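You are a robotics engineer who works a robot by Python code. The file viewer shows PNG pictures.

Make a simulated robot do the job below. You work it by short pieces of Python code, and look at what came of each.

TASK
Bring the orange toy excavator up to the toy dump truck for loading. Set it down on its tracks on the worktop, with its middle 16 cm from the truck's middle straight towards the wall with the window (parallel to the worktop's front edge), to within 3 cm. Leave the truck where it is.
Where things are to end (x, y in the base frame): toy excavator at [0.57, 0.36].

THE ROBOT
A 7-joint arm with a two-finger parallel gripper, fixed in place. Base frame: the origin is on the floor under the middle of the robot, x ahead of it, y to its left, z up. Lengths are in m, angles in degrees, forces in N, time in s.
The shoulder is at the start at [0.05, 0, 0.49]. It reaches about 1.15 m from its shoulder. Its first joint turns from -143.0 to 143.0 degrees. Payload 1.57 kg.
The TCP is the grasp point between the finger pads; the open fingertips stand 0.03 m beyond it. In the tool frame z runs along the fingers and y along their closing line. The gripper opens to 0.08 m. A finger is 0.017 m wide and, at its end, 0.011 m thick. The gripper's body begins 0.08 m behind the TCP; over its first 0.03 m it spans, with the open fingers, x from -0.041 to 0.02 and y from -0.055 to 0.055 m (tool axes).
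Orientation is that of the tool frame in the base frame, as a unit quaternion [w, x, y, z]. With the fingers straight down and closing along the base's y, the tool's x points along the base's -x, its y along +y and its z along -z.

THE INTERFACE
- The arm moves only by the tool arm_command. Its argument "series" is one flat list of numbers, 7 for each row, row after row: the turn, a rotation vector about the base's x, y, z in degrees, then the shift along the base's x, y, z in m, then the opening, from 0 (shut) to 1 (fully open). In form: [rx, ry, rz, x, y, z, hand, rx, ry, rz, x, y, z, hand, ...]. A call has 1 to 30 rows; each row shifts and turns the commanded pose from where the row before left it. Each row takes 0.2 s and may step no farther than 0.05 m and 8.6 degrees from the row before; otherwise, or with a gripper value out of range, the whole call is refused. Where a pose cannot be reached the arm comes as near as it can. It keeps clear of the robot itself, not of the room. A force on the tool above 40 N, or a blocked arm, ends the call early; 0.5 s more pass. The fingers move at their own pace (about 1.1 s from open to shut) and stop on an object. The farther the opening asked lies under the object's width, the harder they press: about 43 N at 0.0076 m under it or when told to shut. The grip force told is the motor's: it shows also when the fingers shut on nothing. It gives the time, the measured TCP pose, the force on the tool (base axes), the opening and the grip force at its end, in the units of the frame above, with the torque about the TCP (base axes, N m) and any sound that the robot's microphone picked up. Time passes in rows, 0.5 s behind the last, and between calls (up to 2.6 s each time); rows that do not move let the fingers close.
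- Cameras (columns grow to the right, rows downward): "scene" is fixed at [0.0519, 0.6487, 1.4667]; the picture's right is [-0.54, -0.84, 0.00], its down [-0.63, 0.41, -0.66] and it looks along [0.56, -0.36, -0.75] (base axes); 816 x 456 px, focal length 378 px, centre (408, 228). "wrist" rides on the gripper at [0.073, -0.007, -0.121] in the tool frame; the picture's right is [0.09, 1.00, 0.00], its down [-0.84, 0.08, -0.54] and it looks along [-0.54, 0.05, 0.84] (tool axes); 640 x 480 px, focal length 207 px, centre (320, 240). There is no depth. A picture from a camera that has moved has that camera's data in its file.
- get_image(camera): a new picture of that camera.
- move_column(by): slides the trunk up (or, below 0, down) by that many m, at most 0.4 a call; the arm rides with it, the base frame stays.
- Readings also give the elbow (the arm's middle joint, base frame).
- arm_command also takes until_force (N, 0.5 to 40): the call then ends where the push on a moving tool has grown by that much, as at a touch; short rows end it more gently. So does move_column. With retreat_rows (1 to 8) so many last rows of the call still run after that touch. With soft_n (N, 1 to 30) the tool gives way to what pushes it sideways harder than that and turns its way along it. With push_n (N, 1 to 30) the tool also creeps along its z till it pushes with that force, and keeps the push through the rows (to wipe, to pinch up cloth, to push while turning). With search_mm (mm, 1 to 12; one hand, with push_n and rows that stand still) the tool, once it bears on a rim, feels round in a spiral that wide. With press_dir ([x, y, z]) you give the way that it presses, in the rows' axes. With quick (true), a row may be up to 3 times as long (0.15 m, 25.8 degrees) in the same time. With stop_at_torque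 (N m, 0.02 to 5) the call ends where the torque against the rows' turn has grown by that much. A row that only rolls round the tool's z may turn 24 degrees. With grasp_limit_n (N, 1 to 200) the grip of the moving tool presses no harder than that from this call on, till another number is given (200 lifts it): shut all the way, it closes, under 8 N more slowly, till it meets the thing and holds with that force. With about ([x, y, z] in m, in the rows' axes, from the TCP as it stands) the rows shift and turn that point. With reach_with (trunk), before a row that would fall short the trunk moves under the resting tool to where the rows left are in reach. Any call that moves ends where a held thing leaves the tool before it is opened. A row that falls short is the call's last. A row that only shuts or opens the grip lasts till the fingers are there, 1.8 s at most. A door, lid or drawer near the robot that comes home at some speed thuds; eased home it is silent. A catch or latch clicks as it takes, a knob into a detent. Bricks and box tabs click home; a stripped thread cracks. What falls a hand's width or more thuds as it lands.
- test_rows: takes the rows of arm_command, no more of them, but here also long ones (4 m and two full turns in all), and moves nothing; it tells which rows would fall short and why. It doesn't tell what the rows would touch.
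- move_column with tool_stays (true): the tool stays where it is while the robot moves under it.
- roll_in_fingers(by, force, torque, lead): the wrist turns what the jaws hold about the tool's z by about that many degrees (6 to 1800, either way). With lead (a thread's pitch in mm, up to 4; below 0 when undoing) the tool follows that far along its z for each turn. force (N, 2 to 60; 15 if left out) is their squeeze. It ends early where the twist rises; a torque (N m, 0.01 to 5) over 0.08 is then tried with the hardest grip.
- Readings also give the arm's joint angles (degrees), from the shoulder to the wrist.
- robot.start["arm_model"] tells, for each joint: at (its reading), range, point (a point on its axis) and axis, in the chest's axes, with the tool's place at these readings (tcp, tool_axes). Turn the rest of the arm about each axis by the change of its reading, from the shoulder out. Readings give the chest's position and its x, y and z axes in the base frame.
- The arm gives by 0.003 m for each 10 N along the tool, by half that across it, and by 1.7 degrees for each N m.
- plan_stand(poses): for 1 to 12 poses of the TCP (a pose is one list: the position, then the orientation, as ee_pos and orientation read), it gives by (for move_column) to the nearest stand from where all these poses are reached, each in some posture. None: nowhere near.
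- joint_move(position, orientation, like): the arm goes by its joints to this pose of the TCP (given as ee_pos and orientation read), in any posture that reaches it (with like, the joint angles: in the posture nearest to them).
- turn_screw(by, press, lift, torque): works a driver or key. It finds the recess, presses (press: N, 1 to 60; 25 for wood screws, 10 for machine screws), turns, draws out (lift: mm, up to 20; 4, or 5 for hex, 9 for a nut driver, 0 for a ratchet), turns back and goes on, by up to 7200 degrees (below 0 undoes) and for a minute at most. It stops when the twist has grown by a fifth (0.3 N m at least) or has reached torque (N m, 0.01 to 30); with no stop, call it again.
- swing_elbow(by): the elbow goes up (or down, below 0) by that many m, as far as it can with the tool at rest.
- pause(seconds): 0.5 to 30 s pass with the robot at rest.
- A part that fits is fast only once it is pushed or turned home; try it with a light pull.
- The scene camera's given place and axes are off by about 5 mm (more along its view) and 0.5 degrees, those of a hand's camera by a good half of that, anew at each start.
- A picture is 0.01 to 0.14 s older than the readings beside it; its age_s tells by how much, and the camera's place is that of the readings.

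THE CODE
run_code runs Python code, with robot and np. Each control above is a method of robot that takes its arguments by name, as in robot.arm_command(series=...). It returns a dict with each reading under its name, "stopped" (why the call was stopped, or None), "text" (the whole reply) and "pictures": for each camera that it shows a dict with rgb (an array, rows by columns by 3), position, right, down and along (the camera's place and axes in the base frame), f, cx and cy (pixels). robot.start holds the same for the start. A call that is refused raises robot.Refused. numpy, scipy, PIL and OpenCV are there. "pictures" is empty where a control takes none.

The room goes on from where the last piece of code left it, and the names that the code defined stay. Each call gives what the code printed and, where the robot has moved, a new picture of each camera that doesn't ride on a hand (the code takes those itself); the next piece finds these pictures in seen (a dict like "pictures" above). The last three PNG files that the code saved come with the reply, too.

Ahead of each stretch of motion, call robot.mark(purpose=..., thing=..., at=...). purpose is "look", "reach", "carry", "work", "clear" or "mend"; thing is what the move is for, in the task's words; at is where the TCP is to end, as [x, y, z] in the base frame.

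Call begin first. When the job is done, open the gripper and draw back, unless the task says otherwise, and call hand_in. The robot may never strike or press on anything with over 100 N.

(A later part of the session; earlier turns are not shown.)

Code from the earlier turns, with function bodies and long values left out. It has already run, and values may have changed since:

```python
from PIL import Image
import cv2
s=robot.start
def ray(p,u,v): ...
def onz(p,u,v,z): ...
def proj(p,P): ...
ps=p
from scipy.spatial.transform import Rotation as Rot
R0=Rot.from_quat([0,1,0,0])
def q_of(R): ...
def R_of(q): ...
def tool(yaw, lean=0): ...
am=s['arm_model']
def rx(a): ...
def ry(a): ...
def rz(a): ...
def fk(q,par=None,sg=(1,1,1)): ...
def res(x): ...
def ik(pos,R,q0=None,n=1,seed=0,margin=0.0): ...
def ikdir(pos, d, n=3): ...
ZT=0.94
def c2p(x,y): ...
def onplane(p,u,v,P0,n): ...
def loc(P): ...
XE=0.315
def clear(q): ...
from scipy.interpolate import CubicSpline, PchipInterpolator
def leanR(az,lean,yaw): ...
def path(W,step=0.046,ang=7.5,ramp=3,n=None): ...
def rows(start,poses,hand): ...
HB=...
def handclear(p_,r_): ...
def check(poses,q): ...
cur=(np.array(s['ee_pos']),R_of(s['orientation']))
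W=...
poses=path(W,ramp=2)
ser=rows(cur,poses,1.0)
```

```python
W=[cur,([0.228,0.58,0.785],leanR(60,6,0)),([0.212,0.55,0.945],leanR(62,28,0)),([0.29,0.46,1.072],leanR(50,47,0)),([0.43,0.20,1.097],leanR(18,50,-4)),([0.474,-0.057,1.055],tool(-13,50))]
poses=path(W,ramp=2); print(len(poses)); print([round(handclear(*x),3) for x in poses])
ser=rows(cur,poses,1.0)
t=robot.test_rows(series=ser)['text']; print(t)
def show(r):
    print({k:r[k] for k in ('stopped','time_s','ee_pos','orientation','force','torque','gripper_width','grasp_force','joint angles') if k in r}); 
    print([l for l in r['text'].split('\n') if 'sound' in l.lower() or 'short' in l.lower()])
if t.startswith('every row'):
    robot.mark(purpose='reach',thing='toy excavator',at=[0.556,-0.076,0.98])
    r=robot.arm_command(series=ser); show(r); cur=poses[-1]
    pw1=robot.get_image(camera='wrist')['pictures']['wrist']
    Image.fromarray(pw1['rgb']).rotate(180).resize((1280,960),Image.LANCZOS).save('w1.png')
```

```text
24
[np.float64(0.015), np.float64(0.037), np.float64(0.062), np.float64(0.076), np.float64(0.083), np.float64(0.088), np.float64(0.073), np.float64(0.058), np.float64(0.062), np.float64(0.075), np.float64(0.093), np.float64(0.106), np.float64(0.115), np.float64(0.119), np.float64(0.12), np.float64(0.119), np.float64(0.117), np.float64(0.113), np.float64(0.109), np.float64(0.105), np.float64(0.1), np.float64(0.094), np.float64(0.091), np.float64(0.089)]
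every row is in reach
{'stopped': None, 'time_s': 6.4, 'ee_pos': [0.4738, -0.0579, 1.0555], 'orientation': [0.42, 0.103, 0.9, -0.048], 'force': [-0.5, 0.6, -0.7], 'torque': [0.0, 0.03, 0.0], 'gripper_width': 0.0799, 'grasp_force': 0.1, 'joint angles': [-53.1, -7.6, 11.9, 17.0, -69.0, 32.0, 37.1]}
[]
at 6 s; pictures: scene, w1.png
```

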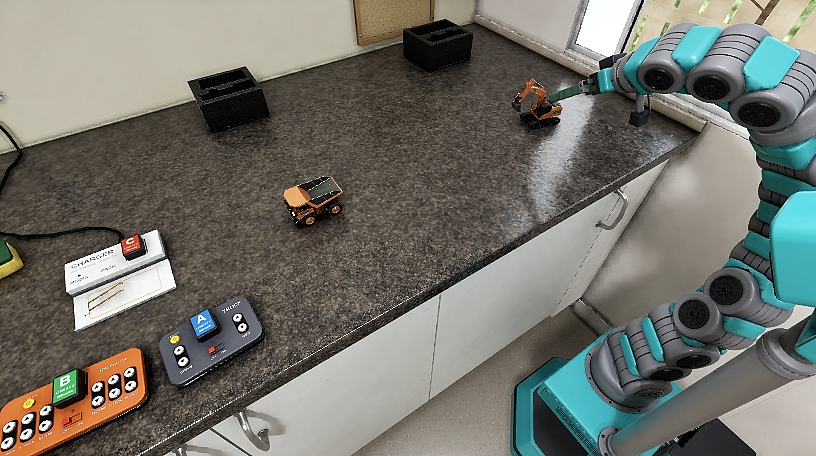

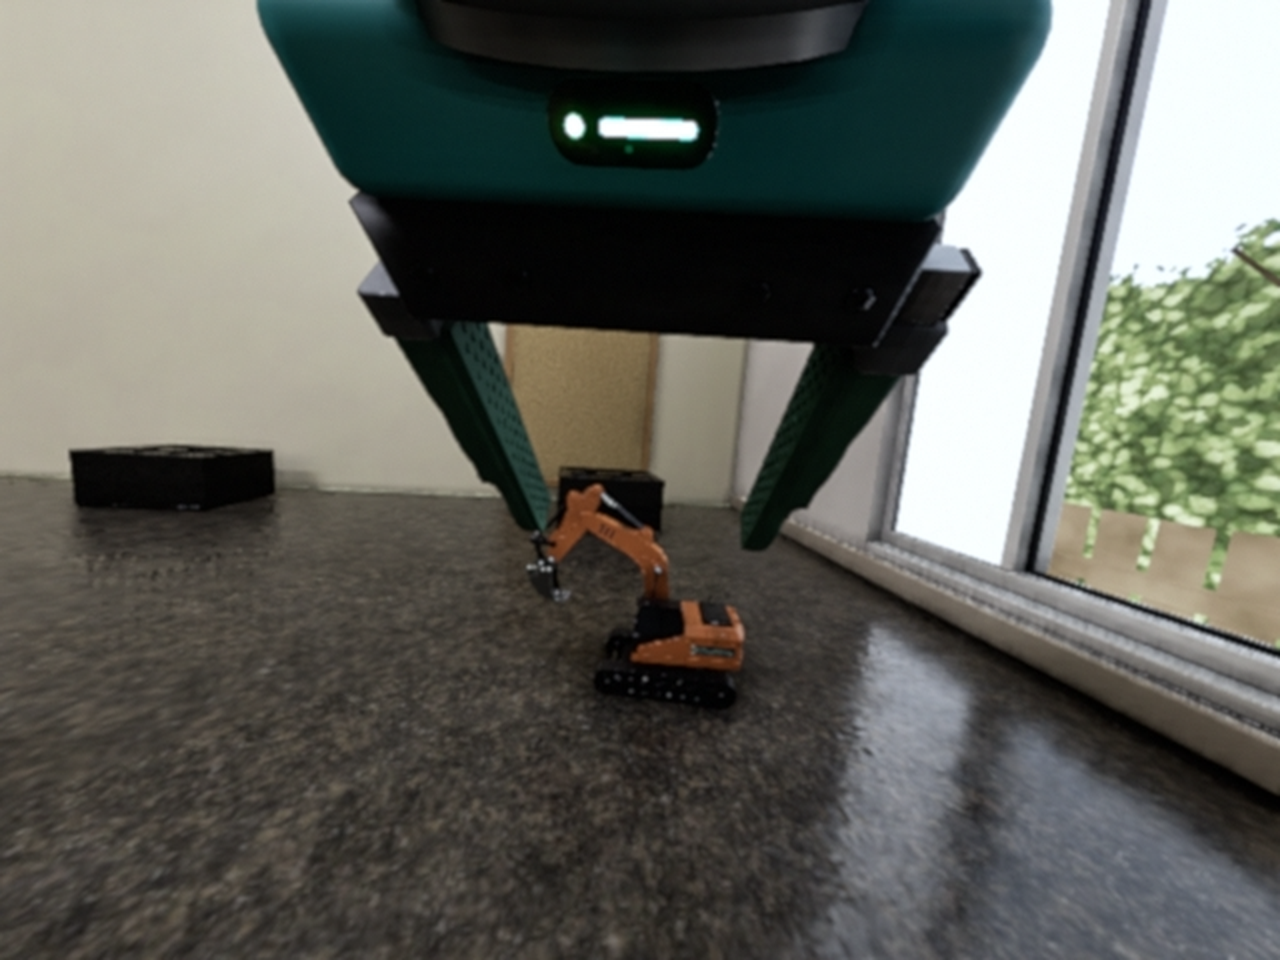

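```python
def zoomw(pw,box,k,name,gam=0.6):
    g=np.asarray(pw['rgb'])[::-1,::-1].astype(float)
    g=(np.clip(g/255,0,1)**gam*255).astype(np.uint8)
    Image.fromarray(g).crop(box).resize(((box[2]-box[0])*k,(box[3]-box[1])*k),Image.BICUBIC).save(name)
zoomw(pw1,(255,235,385,365),8,'w1z.png')
print({k:v for k,v in pw1.items() if k!='rgb'})
print(fk(r['joint angles'])[0])
```

```text
{'position': array([ 0.3357, -0.0328,  1.0772]), 'right': array([ 0.1689,  0.9831, -0.0716]), 'down': array([0.1372, 0.0484, 0.9893]), 'along': array([ 0.976 , -0.1769, -0.1268]), 'f': 207.4, 'cx': 320.0, 'cy': 240.0, 'age_s': 0.026}
[ 0.47327533 -0.05771894  1.0559529 ]
at 6 s; pictures: w1z.png
```

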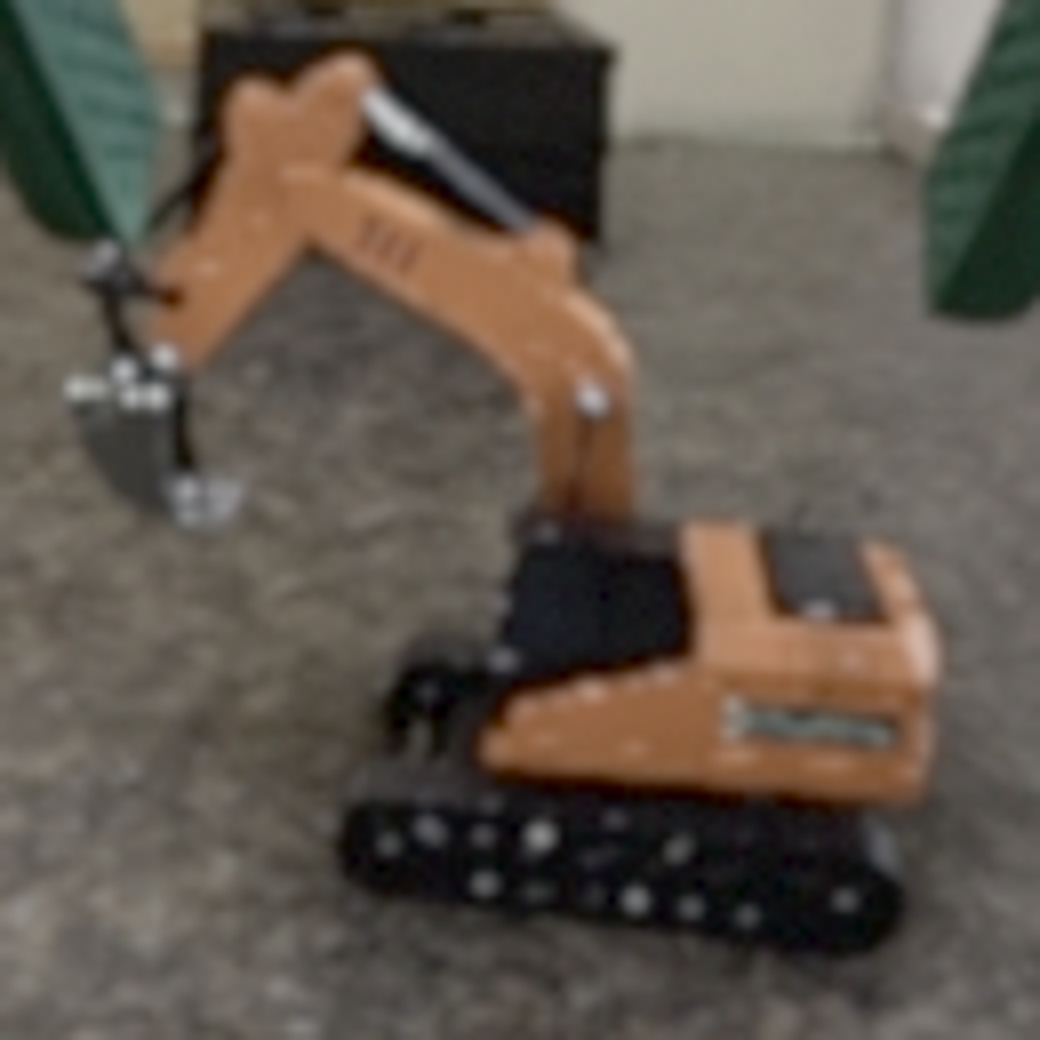

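```python
def tri(*rays):
    A=np.zeros((3,3)); B=np.zeros(3)
    for o,d in rays:
        d=d/np.linalg.norm(d); M=np.eye(3)-np.outer(d,d); A+=M; B+=M@o
    X=np.linalg.solve(A,B)
    return X,[round(float(np.linalg.norm(np.cross(X-o,d/np.linalg.norm(d)))),4) for o,d in rays]
def wz(x,y,box=(255,235),k=8): return (640-(box[0]+x/k),480-(box[1]+y/k))
F={'house fb':((495,597),(482,765)),'house rb':((706,548),(918,800)),'apex':((425,187),(350,62)),'knob':((362,235),(250,88)),'hub f':((440,660),(388,843)),'hub r':((672,603),(846,898)),'logo c':((660,525),(812,723)),'bucket tip':((315,510),(205,500)),'boom crook':((405,315),(310,243))}
T={}
for n,(a1,a2) in F.items():
    X,e=tri(ray(ps,*c2p(*a1)),ray(pw1,*wz(*a2))); T[n]=X; print(n,X.round(4),e)
for n1,n2 in (('house fb','house rb'),('hub f','hub r')):
    d=T[n1]-T[n2]; print(np.linalg.norm(d),np.degrees(np.arctan2(d[1],d[0])),d[2])
# where the fingertips should show
Rm=R_of(r['orientation']); Pm=np.array(r['ee_pos'])
for y in (-.04,.04):
    for x in (-.0085,.0085):
        uv=proj(pw1,Pm+Rm.apply([x,y,0.03])); print(y,x,((np.array([640,480])-uv-np.array([255,235]))*8).round(0))
```

```text
house fb [ 0.5691 -0.0776  0.9367] [0.0016, 0.0016]
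house rb [ 0.5596 -0.1445  0.9338] [0.0009, 0.0009]
apex [ 0.6034 -0.0536  1.0375] [0.0001, 0.0001]
knob [ 0.6044 -0.0372  1.0312] [0.0012, 0.0012]
hub f [ 0.5698 -0.064   0.9235] [0.0012, 0.0012]
hub r [ 0.5557 -0.1326  0.9223] [0.0023, 0.0023]
logo c [ 0.5636 -0.1276  0.9443] [0.0006, 0.0006]
bucket tip [ 0.5956 -0.0335  0.9651] [0.001, 0.001]
boom crook [ 0.5958 -0.0486  1.0097] [0.0007, 0.0007]
0.06759254278464012 81.95033548387177 0.0029510763611846347
0.07008970957346045 78.42688675681578 0.0012161626052721308
-0.04 -0.0085 [914. 196.]
-0.04 0.0085 [921. 352.]
0.04 -0.0085 [144. 133.]
0.04 0.0085 [108. 282.]
at 6 s; pictures: none, as the robot has not moved
```

```python
ps1=seen['scene']
def zooms(pp,box,k,name,gam=0.7,marks=()):
    g=(np.clip(np.asarray(pp['rgb']).astype(float)/255,0,1)**gam*255).astype(np.uint8)
    I=np.array(Image.fromarray(g).crop(box).resize(((box[2]-box[0])*k,(box[3]-box[1])*k),Image.BICUBIC))
    for P in marks:
        uv=(proj(pp,P)-np.array(box[:2]))*k; cv2.circle(I,(int(uv[0]),int(uv[1])),4,(255,0,0),-1)
    Image.fromarray(I).save(name)
mk=[Pm+Rm.apply([x,y,0.03]) for y in(-.04,.04) for x in(-.007,.007)]+[pw1['position'],Pm+Rm.apply([0,0,-.155])]
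zooms(ps1,(505,45,665,140),9,'s1z.png',marks=mk)
zooms(ps1,(390,0,590,100),7,'s1b.png')
zoomw(pw1,(20,200,460,300),4,'w1b.png')
```

```text
at 6 s; pictures: s1z.png, s1b.png, w1b.png
```

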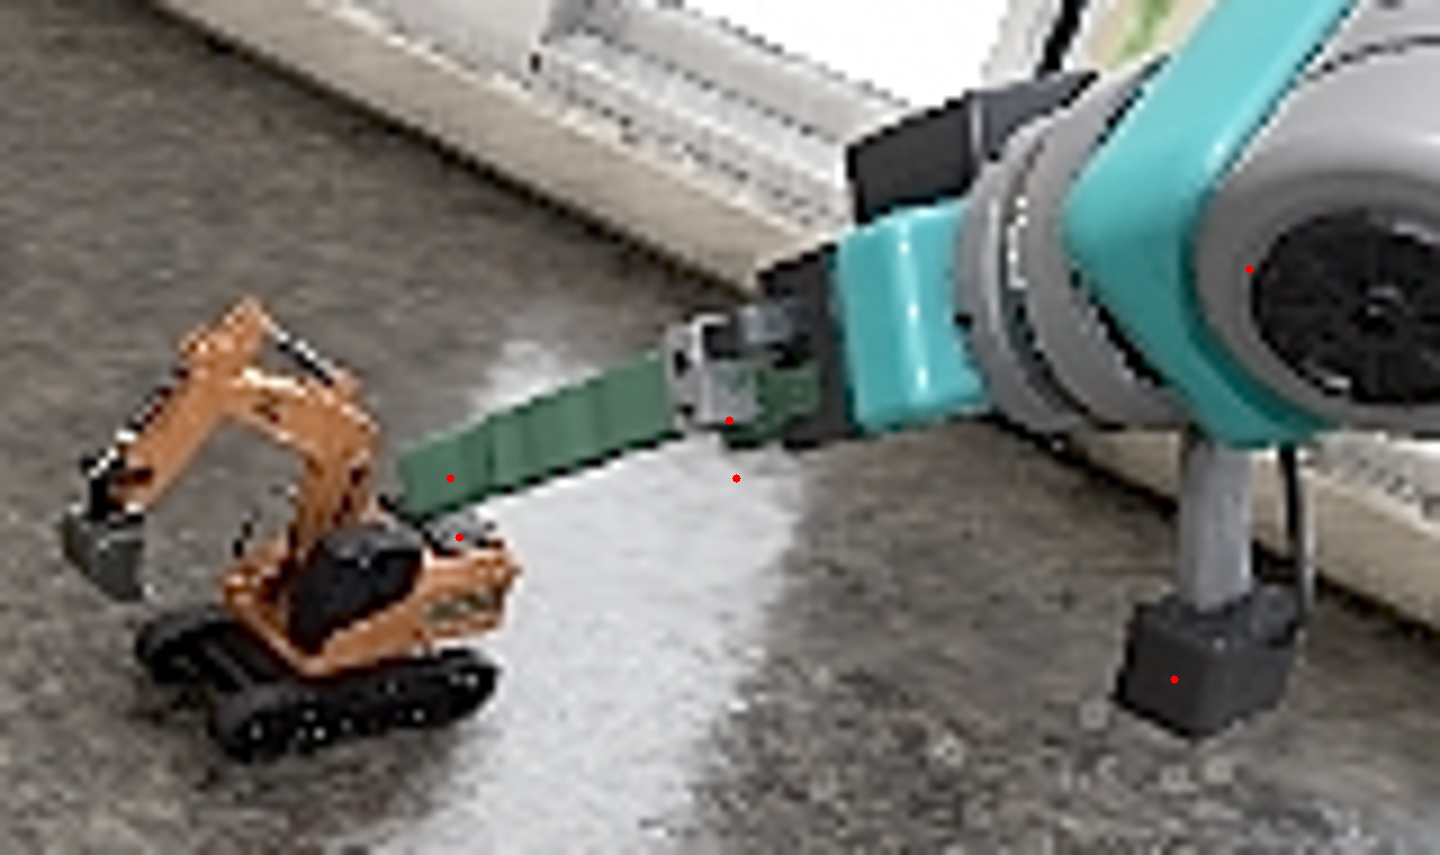

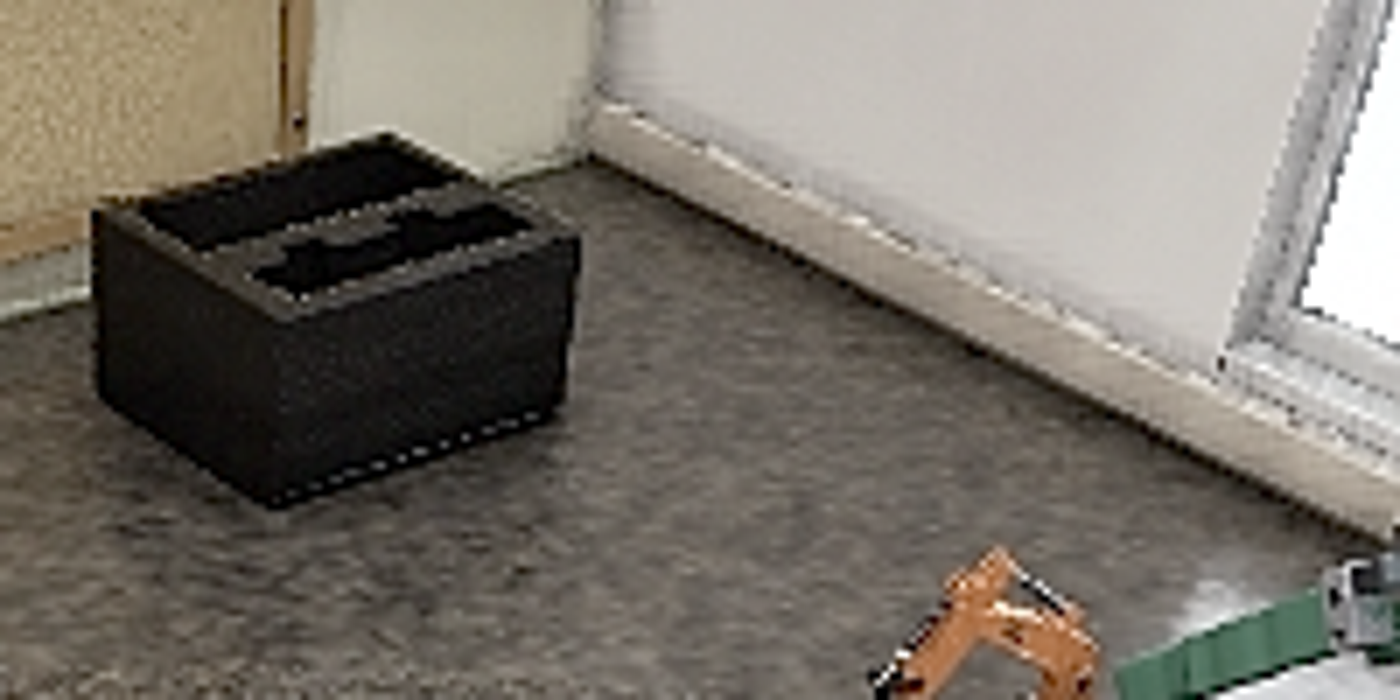

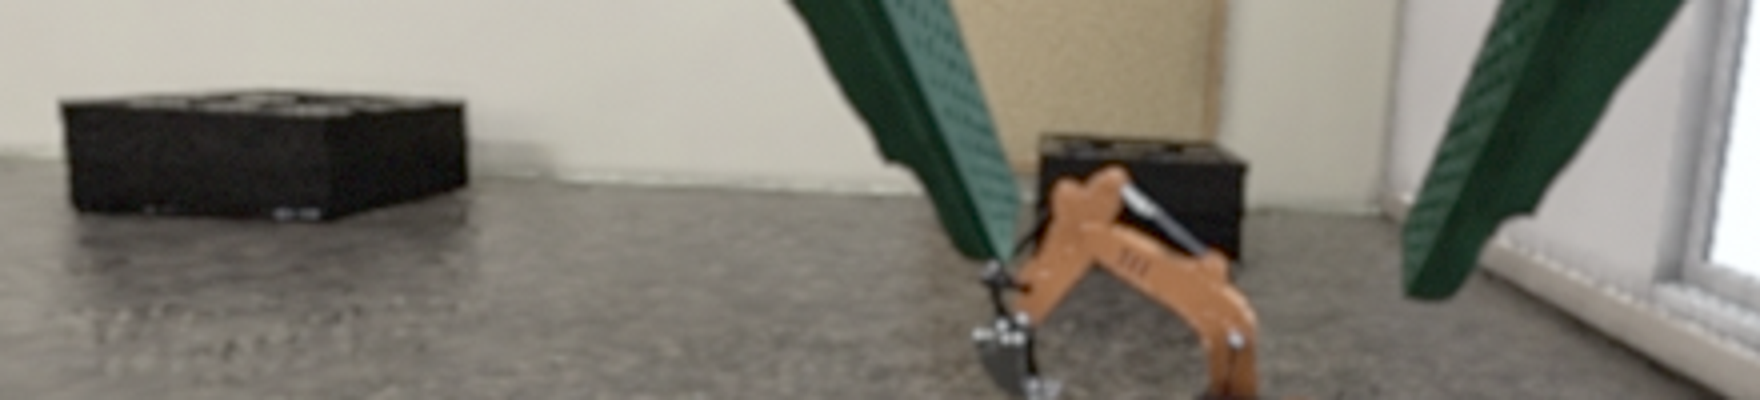

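```python
def corr(pp,du=1.2,dv=3.2,at=(570,97)):
    _,d0=ray(pp,*at); _,d1=ray(pp,at[0]+du,at[1]+dv)
    d0/=np.linalg.norm(d0); d1/=np.linalg.norm(d1)
    Rc=Rot.from_rotvec(np.cross(d0,d1)); q=dict(pp)
    for k in('right','down','along'): q[k]=Rc.apply(np.array(pp[k],float))
    return q
pc=corr(ps)
for n,(a1,a2) in F.items():
    X,e=tri(ray(pc,*c2p(*a1)),ray(pw1,*wz(*a2))); T[n]=X; print(n,X.round(4),e)
for n1,n2 in (('house fb','house rb'),('hub f','hub r')):
    d=T[n1]-T[n2]; print(np.linalg.norm(d),np.degrees(np.arctan2(d[1],d[0])),d[2])
wb=lambda x,y: wz(x,y,(20,200),4)
for n,a1,a2 in (('box R br',(390+562/7,412/7),wb(1241,265)),('box R tr',(390+582/7,237/7),wb(1248,163)),('corner',(390+592/7,157/7),wb(1382,215)),('boxL near l',(210,133),wb(72,212)),('boxL near r',(269.5,116),wb(330,220))):
    print(n,*tri(ray(pc,*a1),ray(pw1,*a2)))
for z in (0.915,0.92,0.925):
    print(z,onz(pc,310.9,225.9,z).round(3),onz(pc,336.4,214.4,z).round(3),onz(pw1,*wz(388,895),z).round(3),onz(pw1,*wz(840,950),z).round(3))
```

```text
house fb [ 0.5627 -0.0757  0.9366] [0.0021, 0.0021]
house rb [ 0.551  -0.1397  0.9353] [0.0028, 0.0028]
apex [ 0.5955 -0.0518  1.0364] [0.0025, 0.0025]
knob [ 0.597  -0.0358  1.03  ] [0.0039, 0.0039]
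hub f [ 0.564  -0.0625  0.923 ] [0.0026, 0.0026]
hub r [ 0.5484 -0.1291  0.923 ] [0.0016, 0.0016]
logo c [ 0.5552 -0.1234  0.9454] [0.003, 0.003]
bucket tip [ 0.5891 -0.0323  0.9645] [0.0043, 0.0043]
boom crook [ 0.5885 -0.0469  1.0089] [0.0022, 0.0022]
0.0650803036119685 79.67821448099252 0.0012721273222033869
0.06837650840058418 76.81450710806043 -2.5547673460191156e-05
box R br [ 0.95660958 -0.18252513  0.91149666] [0.0037, 0.0037]
box R tr [ 0.95282303 -0.17953192  0.99191407] [0.0054, 0.0054]
corner [ 1.18103926 -0.38933879  0.91165437] [0.0059, 0.0059]
boxL near l [1.00950657 0.62364739 0.90952001] [0.007, 0.007]
boxL near r [1.00392525 0.46975039 0.90954138] [0.0083, 0.0083]
0.915 [0.564 0.541 0.915] [0.564 0.486 0.915] [ 0.568 -0.064  0.915] [ 0.55  -0.13   0.915]
0.92 [0.559 0.542 0.92 ] [0.559 0.487 0.92 ] [ 0.561 -0.063  0.92 ] [ 0.544 -0.127  0.92 ]
0.925 [0.554 0.543 0.925] [0.555 0.489 0.925] [ 0.553 -0.062  0.925] [ 0.537 -0.124  0.925]
at 6 s; pictures: none, as the robot has not moved
```

```python
ZT=0.913; XE=0.32
Rg=tool(-13,55); dg=Rg.apply([0,0,1]); G=np.array([0.557,-0.109,0.961])
mid=G-0.055*dg
W=[cur,(mid-0.03*dg+np.array([0.001,0.005,0.004]),tool(-13,54)),(mid,Rg)]
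poses=path(W,step=0.028,ramp=1); print(len(poses))
check(poses,np.array(r['joint angles']))
ser=rows(cur,poses,1.0)
t=robot.test_rows(series=ser+rows(poses[-1],[(G,Rg)],1.0))['text']; print(t)
if t.startswith('every row'):
    robot.mark(purpose='reach',thing='toy excavator',at=G.tolist())
    r=robot.arm_command(series=ser); show(r); cur=poses[-1]
    pw2=robot.get_image(camera='wrist')['pictures']['wrist']
    zoomw(pw2,(235,175,405,345),6,'w2z.png')
```

```text
5
[ 0.476 -0.064  1.047] 0.0 [-50.  -8.  13.  18. -69.  31.  38.] arm 0.231 hand 0.108
[ 0.481 -0.077  1.03 ] 0.0 [-44.  -9.  14.  20. -70.  29.  39.] arm 0.211 hand 0.092
[ 0.49  -0.088  1.014] 0.0002 [-39.  -9.  16.  21. -71.  27.  40.] arm 0.192 hand 0.076
[ 0.505 -0.096  0.999] 0.0002 [-34.  -8.  17.  22. -71.  25.  40.] arm 0.176 hand 0.062
[ 0.513 -0.099  0.993] 0.0002 [-32.  -8.  17.  22. -72.  25.  40.] arm 0.169 hand 0.055
every row is in reach
{'stopped': None, 'time_s': 8.0, 'ee_pos': [0.5136, -0.0991, 0.9932], 'orientation': [0.46, 0.102, 0.88, -0.053], 'force': [0.5, -0.9, -0.1], 'torque': [0.0, -0.03, -0.01], 'gripper_width': 0.0799, 'grasp_force': 0.0, 'joint angles': [-39.9, -9.4, 19.8, 21.8, -80.9, 26.9, 42.8]}
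[]
at 8 s; pictures: scene, w2z.png
```

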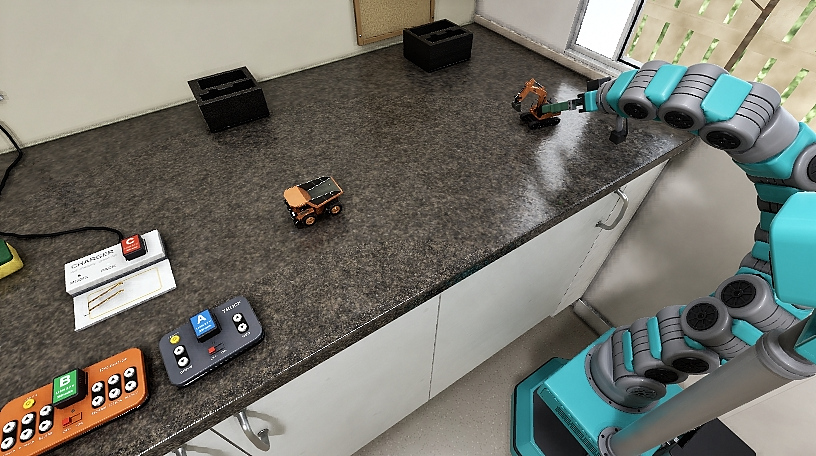

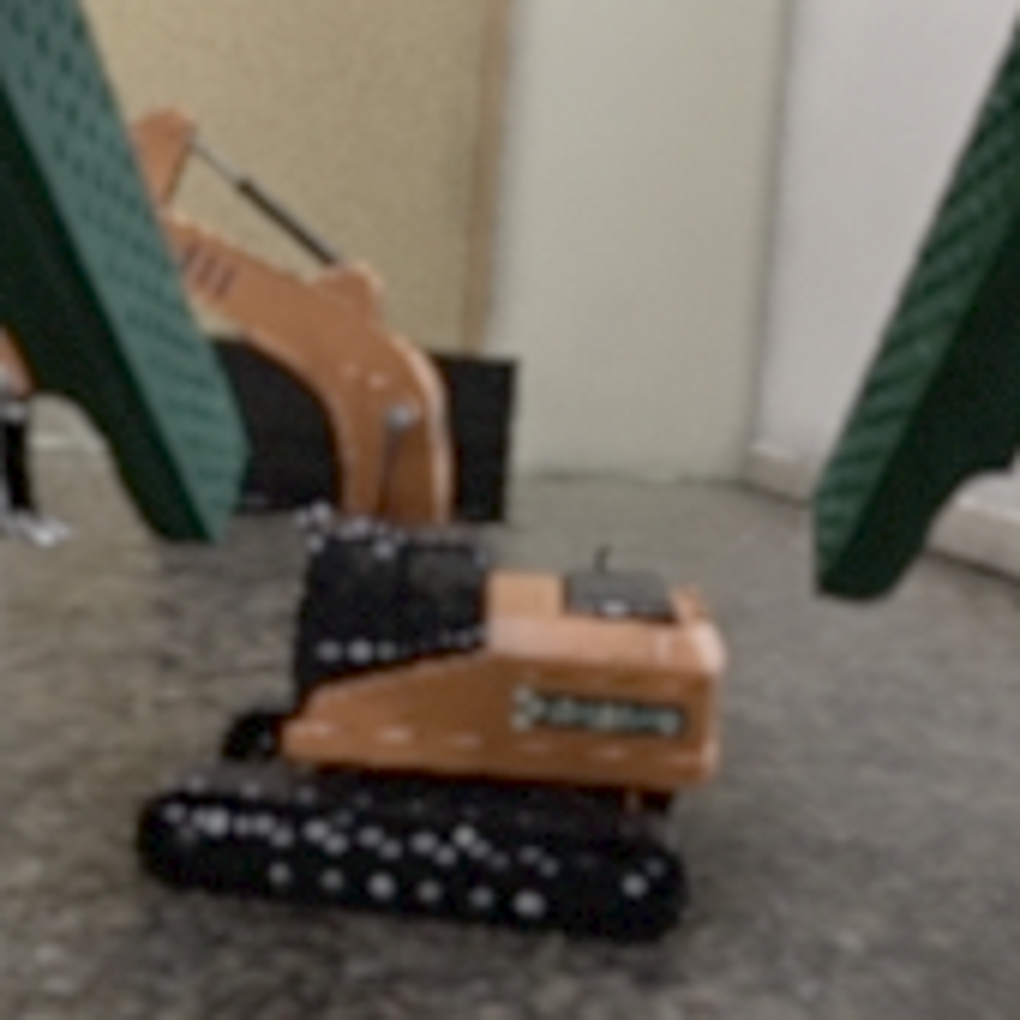

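```python
w2=lambda x,y: wz(x,y,(235,175),6)
Rm=R_of(r['orientation']); Pm=np.array(r['ee_pos'])
F2={'house fb':((482,765),(283,755)),'house rb':((918,800),(712,785)),'apex':((350,62),(172,115)),'pin':((591,398),(402,415)),'hub r':((846,898),(636,884)),'logo l':((736,718),(525,708)),'logo r':((895,732),(684,722)),'cab rear low':((692,655),(487,648)),'track f':((338,845),(137,830)),'track r':((905,900),(688,890)),'rear top':((938,660),(724,655)),'rear far top':((900,548),(698,590)),'cab top f':((520,520),(310,520)),'wheel':((636,900),(430,893))}
for n,(a1,a2) in F2.items():
    X,e=tri(ray(pw1,*wz(*a1)),ray(pw2,*w2(*a2))); print(n,X.round(4),e,'tool y',round(Rm.inv().apply(X-Pm)[1],4))
print()
for n,a2 in (('house fb',(283,755)),('house rb',(712,785)),('apex',(172,115)),('hub r',(636,884))):
    X,e=tri(ray(pw1,*wz(*F[n][1])),ray(pw2,*w2(*a2)),ray(pc,*c2p(*F[n][0]))); print(n,X.round(4),e,'tool y',round(Rm.inv().apply(X-Pm)[1],4))
# fingertips as seen, on plane tool z=0.03
for a2 in ((218,542),(248,455),(820,592),(813,500)):
    X=onplane(pw2,*w2(*a2),Pm+Rm.apply([0,0,.03]),Rm.apply([0,0,1])); print(Rm.inv().apply(X-Pm).round(4))
print((Rm*Rg.inv()).as_rotvec(degrees=True))
```

```text
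house fb [ 0.5698 -0.0773  0.9344] [0.0002, 0.0002] tool y 0.034
house rb [ 0.5554 -0.1424  0.9355] [0.0001, 0.0001] tool y -0.0326
apex [ 0.601  -0.0522  1.0371] [0.0013, 0.0013] tool y 0.0657
pin [ 0.5845 -0.0935  0.9878] [0.0001, 0.0001] tool y 0.0217
hub r [ 0.5539 -0.1314  0.9208] [0.0003, 0.0003] tool y -0.0223
logo l [ 0.5627 -0.1143  0.945 ] [0.0007, 0.0007] tool y -0.0036
logo r [ 0.5593 -0.1389  0.9442] [0.0004, 0.0004] tool y -0.0283
cab rear low [ 0.5673 -0.1082  0.953 ] [0.0004, 0.0004] tool y 0.0034
track f [ 0.5689 -0.056   0.9227] [0.0, 0.0] tool y 0.0545
track r [ 0.5532 -0.14    0.9204] [0.0009, 0.0009] tool y -0.0308
rear top [ 0.5619 -0.1457  0.9544] [0.0006, 0.0006] tool y -0.0344
rear far top [ 0.5914 -0.1511  0.959 ] [0.0007, 0.0007] tool y -0.0329
cab top f [ 0.5734 -0.0801  0.9716] [0.0014, 0.0014] tool y 0.0321
wheel [ 0.5626 -0.1013  0.9157] [0.0004, 0.0004] tool y 0.009

house fb [ 0.5633 -0.0764  0.9362] [0.0019, 0.0007, 0.0023] tool y 0.0334
house rb [ 0.5508 -0.1399  0.9361] [0.0021, 0.0014, 0.0035] tool y -0.0313
apex [ 0.5957 -0.0518  1.0361] [0.0028, 0.0005, 0.0023] tool y 0.0649
hub r [ 0.5485 -0.1292  0.923 ] [0.0015, 0.0002, 0.0016] tool y -0.0214
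[0.0052 0.0388 0.03  ]
[-0.0083  0.0376  0.03  ]
[ 0.005  -0.0406  0.03  ]
[-0.0085 -0.0402  0.03  ]
[-0.01199756 -0.19318463 -0.20646596]
at 8 s; pictures: none, as the robot has not moved
```

```python
G=np.array([0.560,-0.1098,0.961])
poses=[(cur[0]+(G-cur[0])*f_,Rg) for f_ in (0.2,0.5,0.77,0.93,1.0)]
ser=rows(cur,poses,1.0)
t=robot.test_rows(series=ser)['text']; print(t)
if t.startswith('every row'):
    robot.mark(purpose='reach',thing='toy excavator',at=G.tolist())
    r=robot.arm_command(series=ser); show(r); cur=poses[-1]
    pw3=robot.get_image(camera='wrist')['pictures']['wrist']
    zoomw(pw3,(215,130,425,330),5,'w3z.png')
    ps3=robot.get_image(camera='scene')['pictures']['scene']
    zooms(ps3,(500,65,640,165),8,'s3z.png')
```

```text
every row is in reach
{'stopped': None, 'time_s': 9.4, 'ee_pos': [0.5603, -0.1103, 0.9594], 'orientation': [0.46, 0.101, 0.88, -0.053], 'force': [0.7, -0.3, 0.1], 'torque': [0.03, 0.02, -0.02], 'gripper_width': 0.0799, 'grasp_force': 0.0, 'joint angles': [-35.4, -7.9, 23.5, 21.8, -85.9, 24.8, 42.4]}
[]
at 9 s; pictures: scene, w3z.png, s3z.png
```

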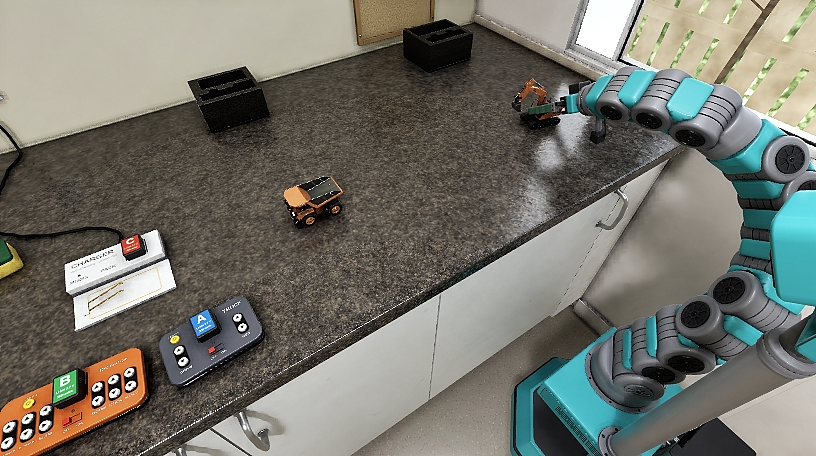

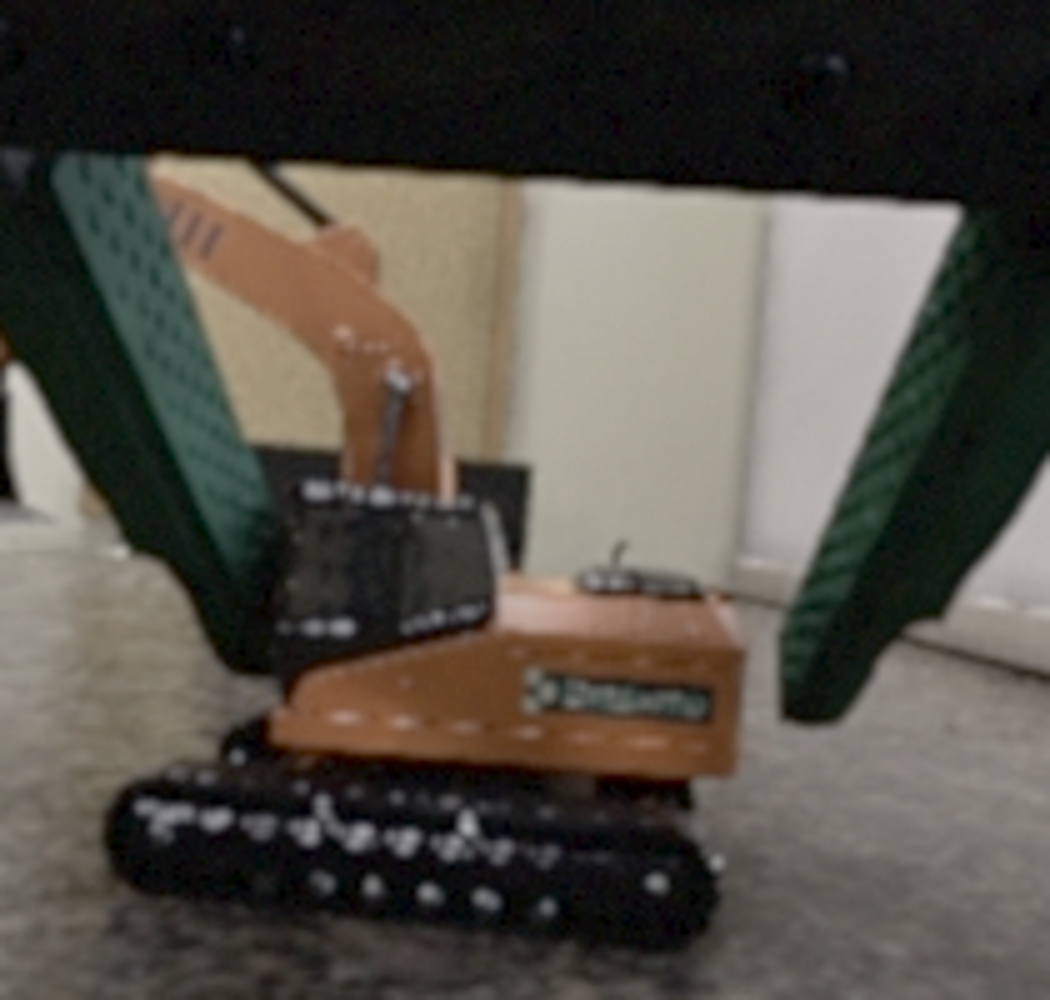

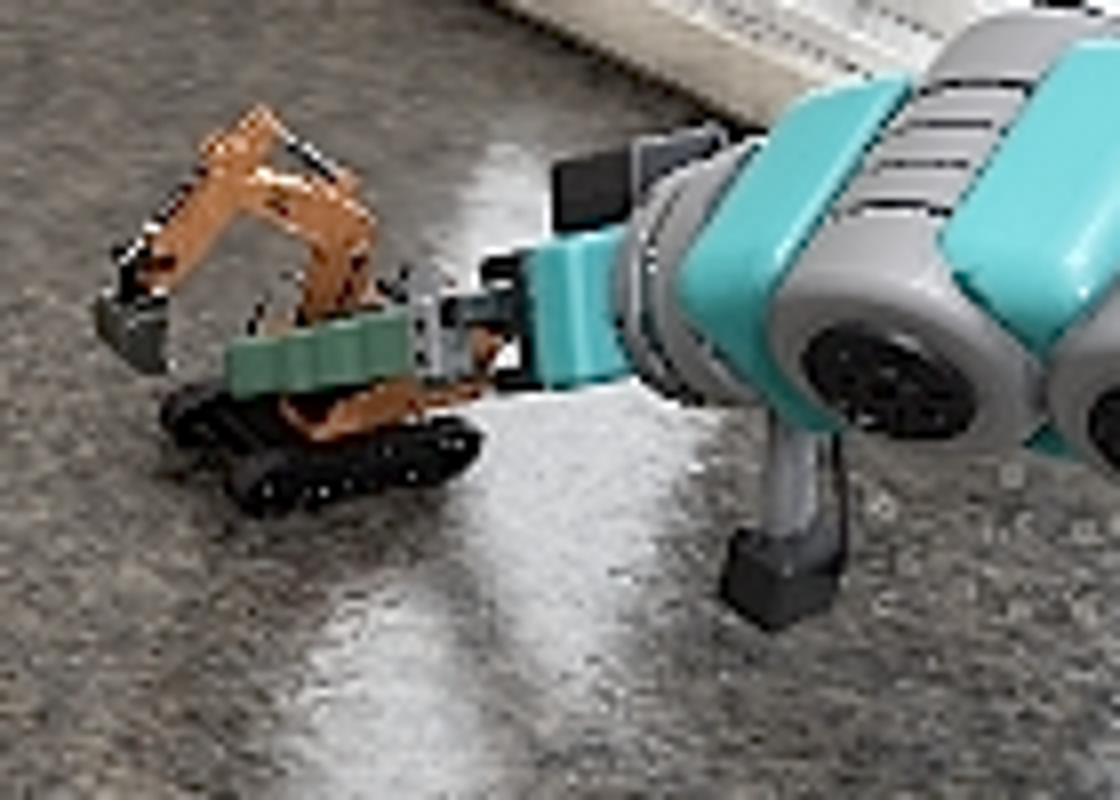

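```python
w3=lambda x,y: wz(x,y,(215,130),5)
Rm=R_of(r['orientation']); Pm=np.array(r['ee_pos'])
F3={'house fb':(271,743),'house rb':(734,778),'pin':(398,380),'hub r':(657,882),'track f':(105,830),'track r':(720,888),'logo l':(541,692),'cab rear low':(496,622)}
for n,a3 in F3.items():
    X,e=tri(ray(pw1,*wz(*F2[n][0])),ray(pw2,*w2(*F2[n][1])),ray(pw3,*w3(*a3))); T[n]=X; print(n,X.round(4),e,Rm.inv().apply(X-Pm).round(4))
print('tip',Pm+Rm.apply([0,0,.03]))
robot.mark(purpose='reach',thing='toy excavator',at=G.tolist())
r=robot.arm_command(series=[0,0,0,0,0,0,0.0],grasp_limit_n=18); show(r)
pw4=robot.get_image(camera='wrist')['pictures']['wrist']
zoomw(pw4,(215,130,425,330),5,'w4z.png')
```

```text
house fb [ 0.5719 -0.078   0.9336] [0.0004, 0.0008, 0.001] [0.0189 0.0341 0.018 ]
house rb [ 0.5565 -0.1428  0.9349] [0.0001, 0.0003, 0.0003] [ 0.018  -0.0325  0.017 ]
pin [ 0.5841 -0.0936  0.988 ] [0.0001, 0.0003, 0.0004] [-0.0345  0.0217 -0.0004]
hub r [ 0.5537 -0.1314  0.921 ] [0.0002, 0.0004, 0.0003] [ 0.0325 -0.0221  0.0205]
track f [ 0.5727 -0.0564  0.9207] [0.0004, 0.0009, 0.0008] [0.0318 0.0553 0.0219]
track r [ 0.5529 -0.14    0.9206] [0.0007, 0.001, 0.0003] [ 0.0322 -0.0306  0.0218]
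logo l [ 0.5644 -0.1152  0.9443] [0.0003, 0.0011, 0.0008] [ 0.0095 -0.0038  0.0128]
cab rear low [ 0.5672 -0.1085  0.9532] [0.0001, 0.0008, 0.0008] [0.0015 0.0033 0.0087]
tip [ 0.58429057 -0.11589154  0.94227729]
{'stopped': None, 'time_s': 10.9, 'ee_pos': [0.5603, -0.1104, 0.9596], 'orientation': [0.459, 0.102, 0.881, -0.053], 'force': [0.6, 0.1, 0.4], 'torque': [-0.03, 0.02, 0.0], 'gripper_width': 0.07, 'grasp_force': 15.2, 'joint angles': [-35.5, -7.9, 23.5, 21.7, -85.7, 24.9, 42.3]}
[]
at 11 s; pictures: scene, w4z.png
```

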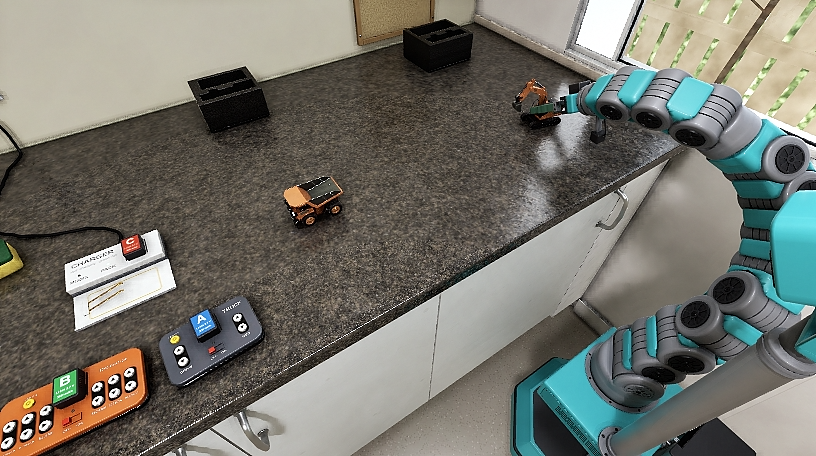

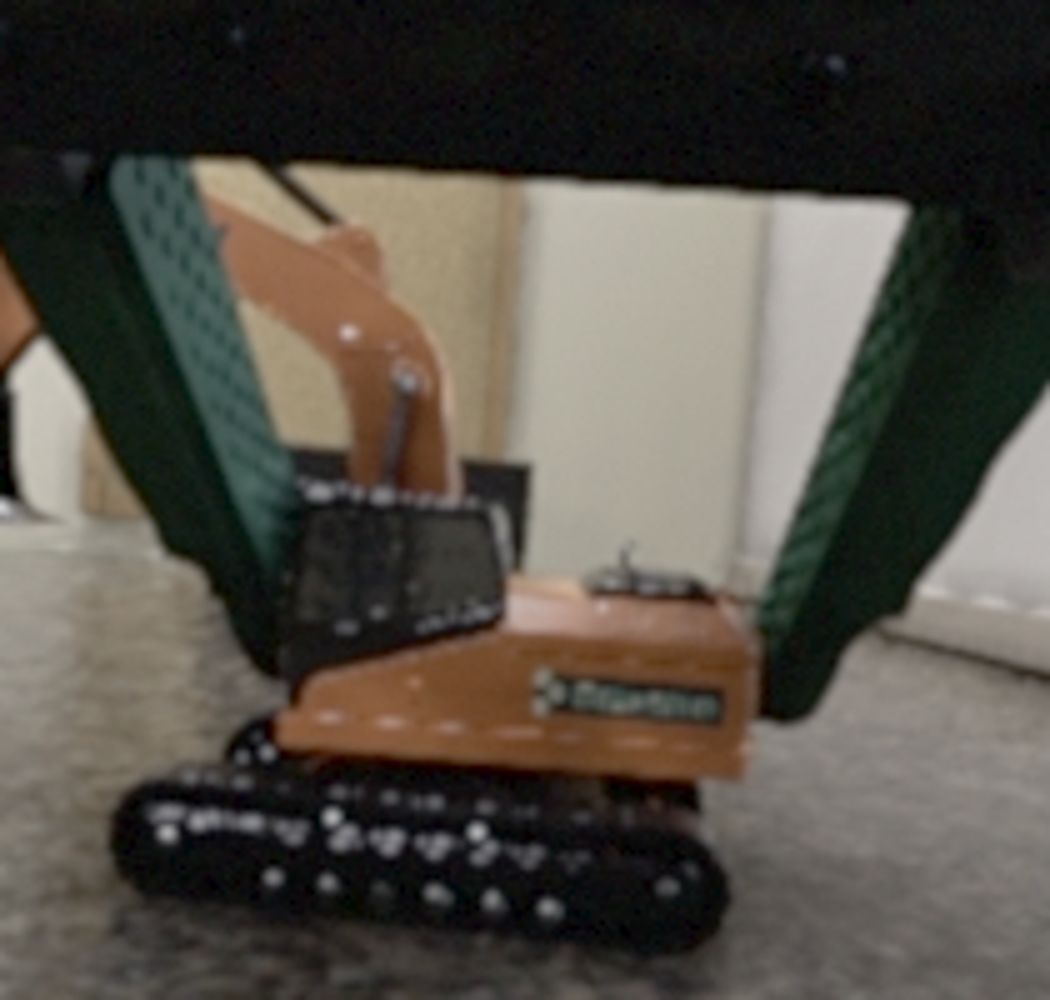

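```python
Rp=tool(0,55); PL=np.array([0.551,0.341,0.961])
W=[cur,([0.559,-0.100,0.992],Rg),([0.555,-0.03,1.015],tool(-11,55)),([0.551,0.12,1.02],tool(-6,55)),([0.551,0.28,1.008],tool(-1,55)),(PL+[0,0,0.02],Rp)]
poses=path(W,step=0.036,ramp=3); print(len(poses))
check(poses,np.array(r['joint angles']))
ser=rows(cur,poses,0.0)
t=robot.test_rows(series=ser+rows(poses[-1],[(PL,Rp)],0.0))['text']; print(t)
if t.startswith('every row'):
    robot.mark(purpose='carry',thing='toy excavator',at=PL.tolist())
    r=robot.arm_command(series=ser); show(r); cur=poses[-1]
    print(clear(r['joint angles']))
    pw5=robot.get_image(camera='wrist')['pictures']['wrist']
    zoomw(pw5,(215,130,425,330),5,'w5z.png')
    zoomw(pw5,(0,120,440,400),3,'w5.png')
```

```text
17
[ 0.56  -0.108  0.97 ] 0.0021 [-36.  -8.  23.  21. -85.  25.  42.] arm 0.143 hand 0.032
[ 0.559 -0.103  0.986] 0.0045 [-37.  -7.  21.  21. -82.  25.  41.] arm 0.158 hand 0.049
[ 0.558 -0.085  1.004] 0.0 [-39.  -6.  18.  19. -75.  25.  38.] arm 0.18 hand 0.067
[ 0.556 -0.052  1.013] 0.0 [-47.  -7.  18.  19. -79.  27.  41.] arm 0.189 hand 0.076
[ 0.554 -0.017  1.016] 0.0 [-49.  -6.  16.  19. -76.  27.  43.] arm 0.192 hand 0.078
[0.553 0.017 1.017] 0.0 [-46.  -5.  13.  19. -68.  26.  44.] arm 0.193 hand 0.08
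[0.552 0.052 1.018] 0.0 [-52.  -4.  13.  19. -70.  26.  47.] arm 0.194 hand 0.081
[0.551 0.087 1.019] 0.0 [-55.  -4.  12.  18. -69.  27.  48.] arm 0.195 hand 0.082
[0.551 0.122 1.02 ] 0.0 [-59.  -3.  12.  18. -70.  27.  50.] arm 0.196 hand 0.082
[0.551 0.157 1.021] 0.0 [-59.  -2.  10.  17. -66.  27.  50.] arm 0.197 hand 0.083
[0.551 0.191 1.021] 0.0 [-60.  -1.   9.  16. -63.  27.  50.] arm 0.197 hand 0.083
[0.551 0.226 1.019] 0.0 [-61.   1.   8.  16. -60.  26.  50.] arm 0.195 hand 0.081
[0.551 0.26  1.013] 0.0 [-61.   2.   7.  15. -58.  26.  50.] arm 0.189 hand 0.076
[0.551 0.294 1.003] 0.0 [-62.   3.   6.  15. -57.  26.  52.] arm 0.179 hand 0.066
[0.551 0.318 0.993] 0.0 [-62.   4.   5.  14. -55.  26.  53.] arm 0.169 hand 0.055
[0.551 0.333 0.985] 0.0 [-63.   4.   5.  14. -55.  26.  54.] arm 0.161 hand 0.047
[0.551 0.341 0.981] 0.0 [-63.   4.   5.  14. -55.  26.  55.] arm 0.157 hand 0.043
every row is in reach
{'stopped': None, 'time_s': 15.5, 'ee_pos': [0.5493, 0.34, 0.9811], 'orientation': [0.461, -0.001, 0.887, 0.001], 'force': [-0.3, 1.4, -1.0], 'torque': [-0.04, 0.02, 0.01], 'gripper_width': 0.07, 'grasp_force': 15.6, 'joint angles': [-65.3, 4.2, 6.0, 14.2, -57.8, 26.0, 55.1]}
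[]
(np.float64(0.15944163011763446), array([0.42349446, 0.33708141, 1.07244163]))
at 15 s; pictures: scene, w5z.png, w5.png
```

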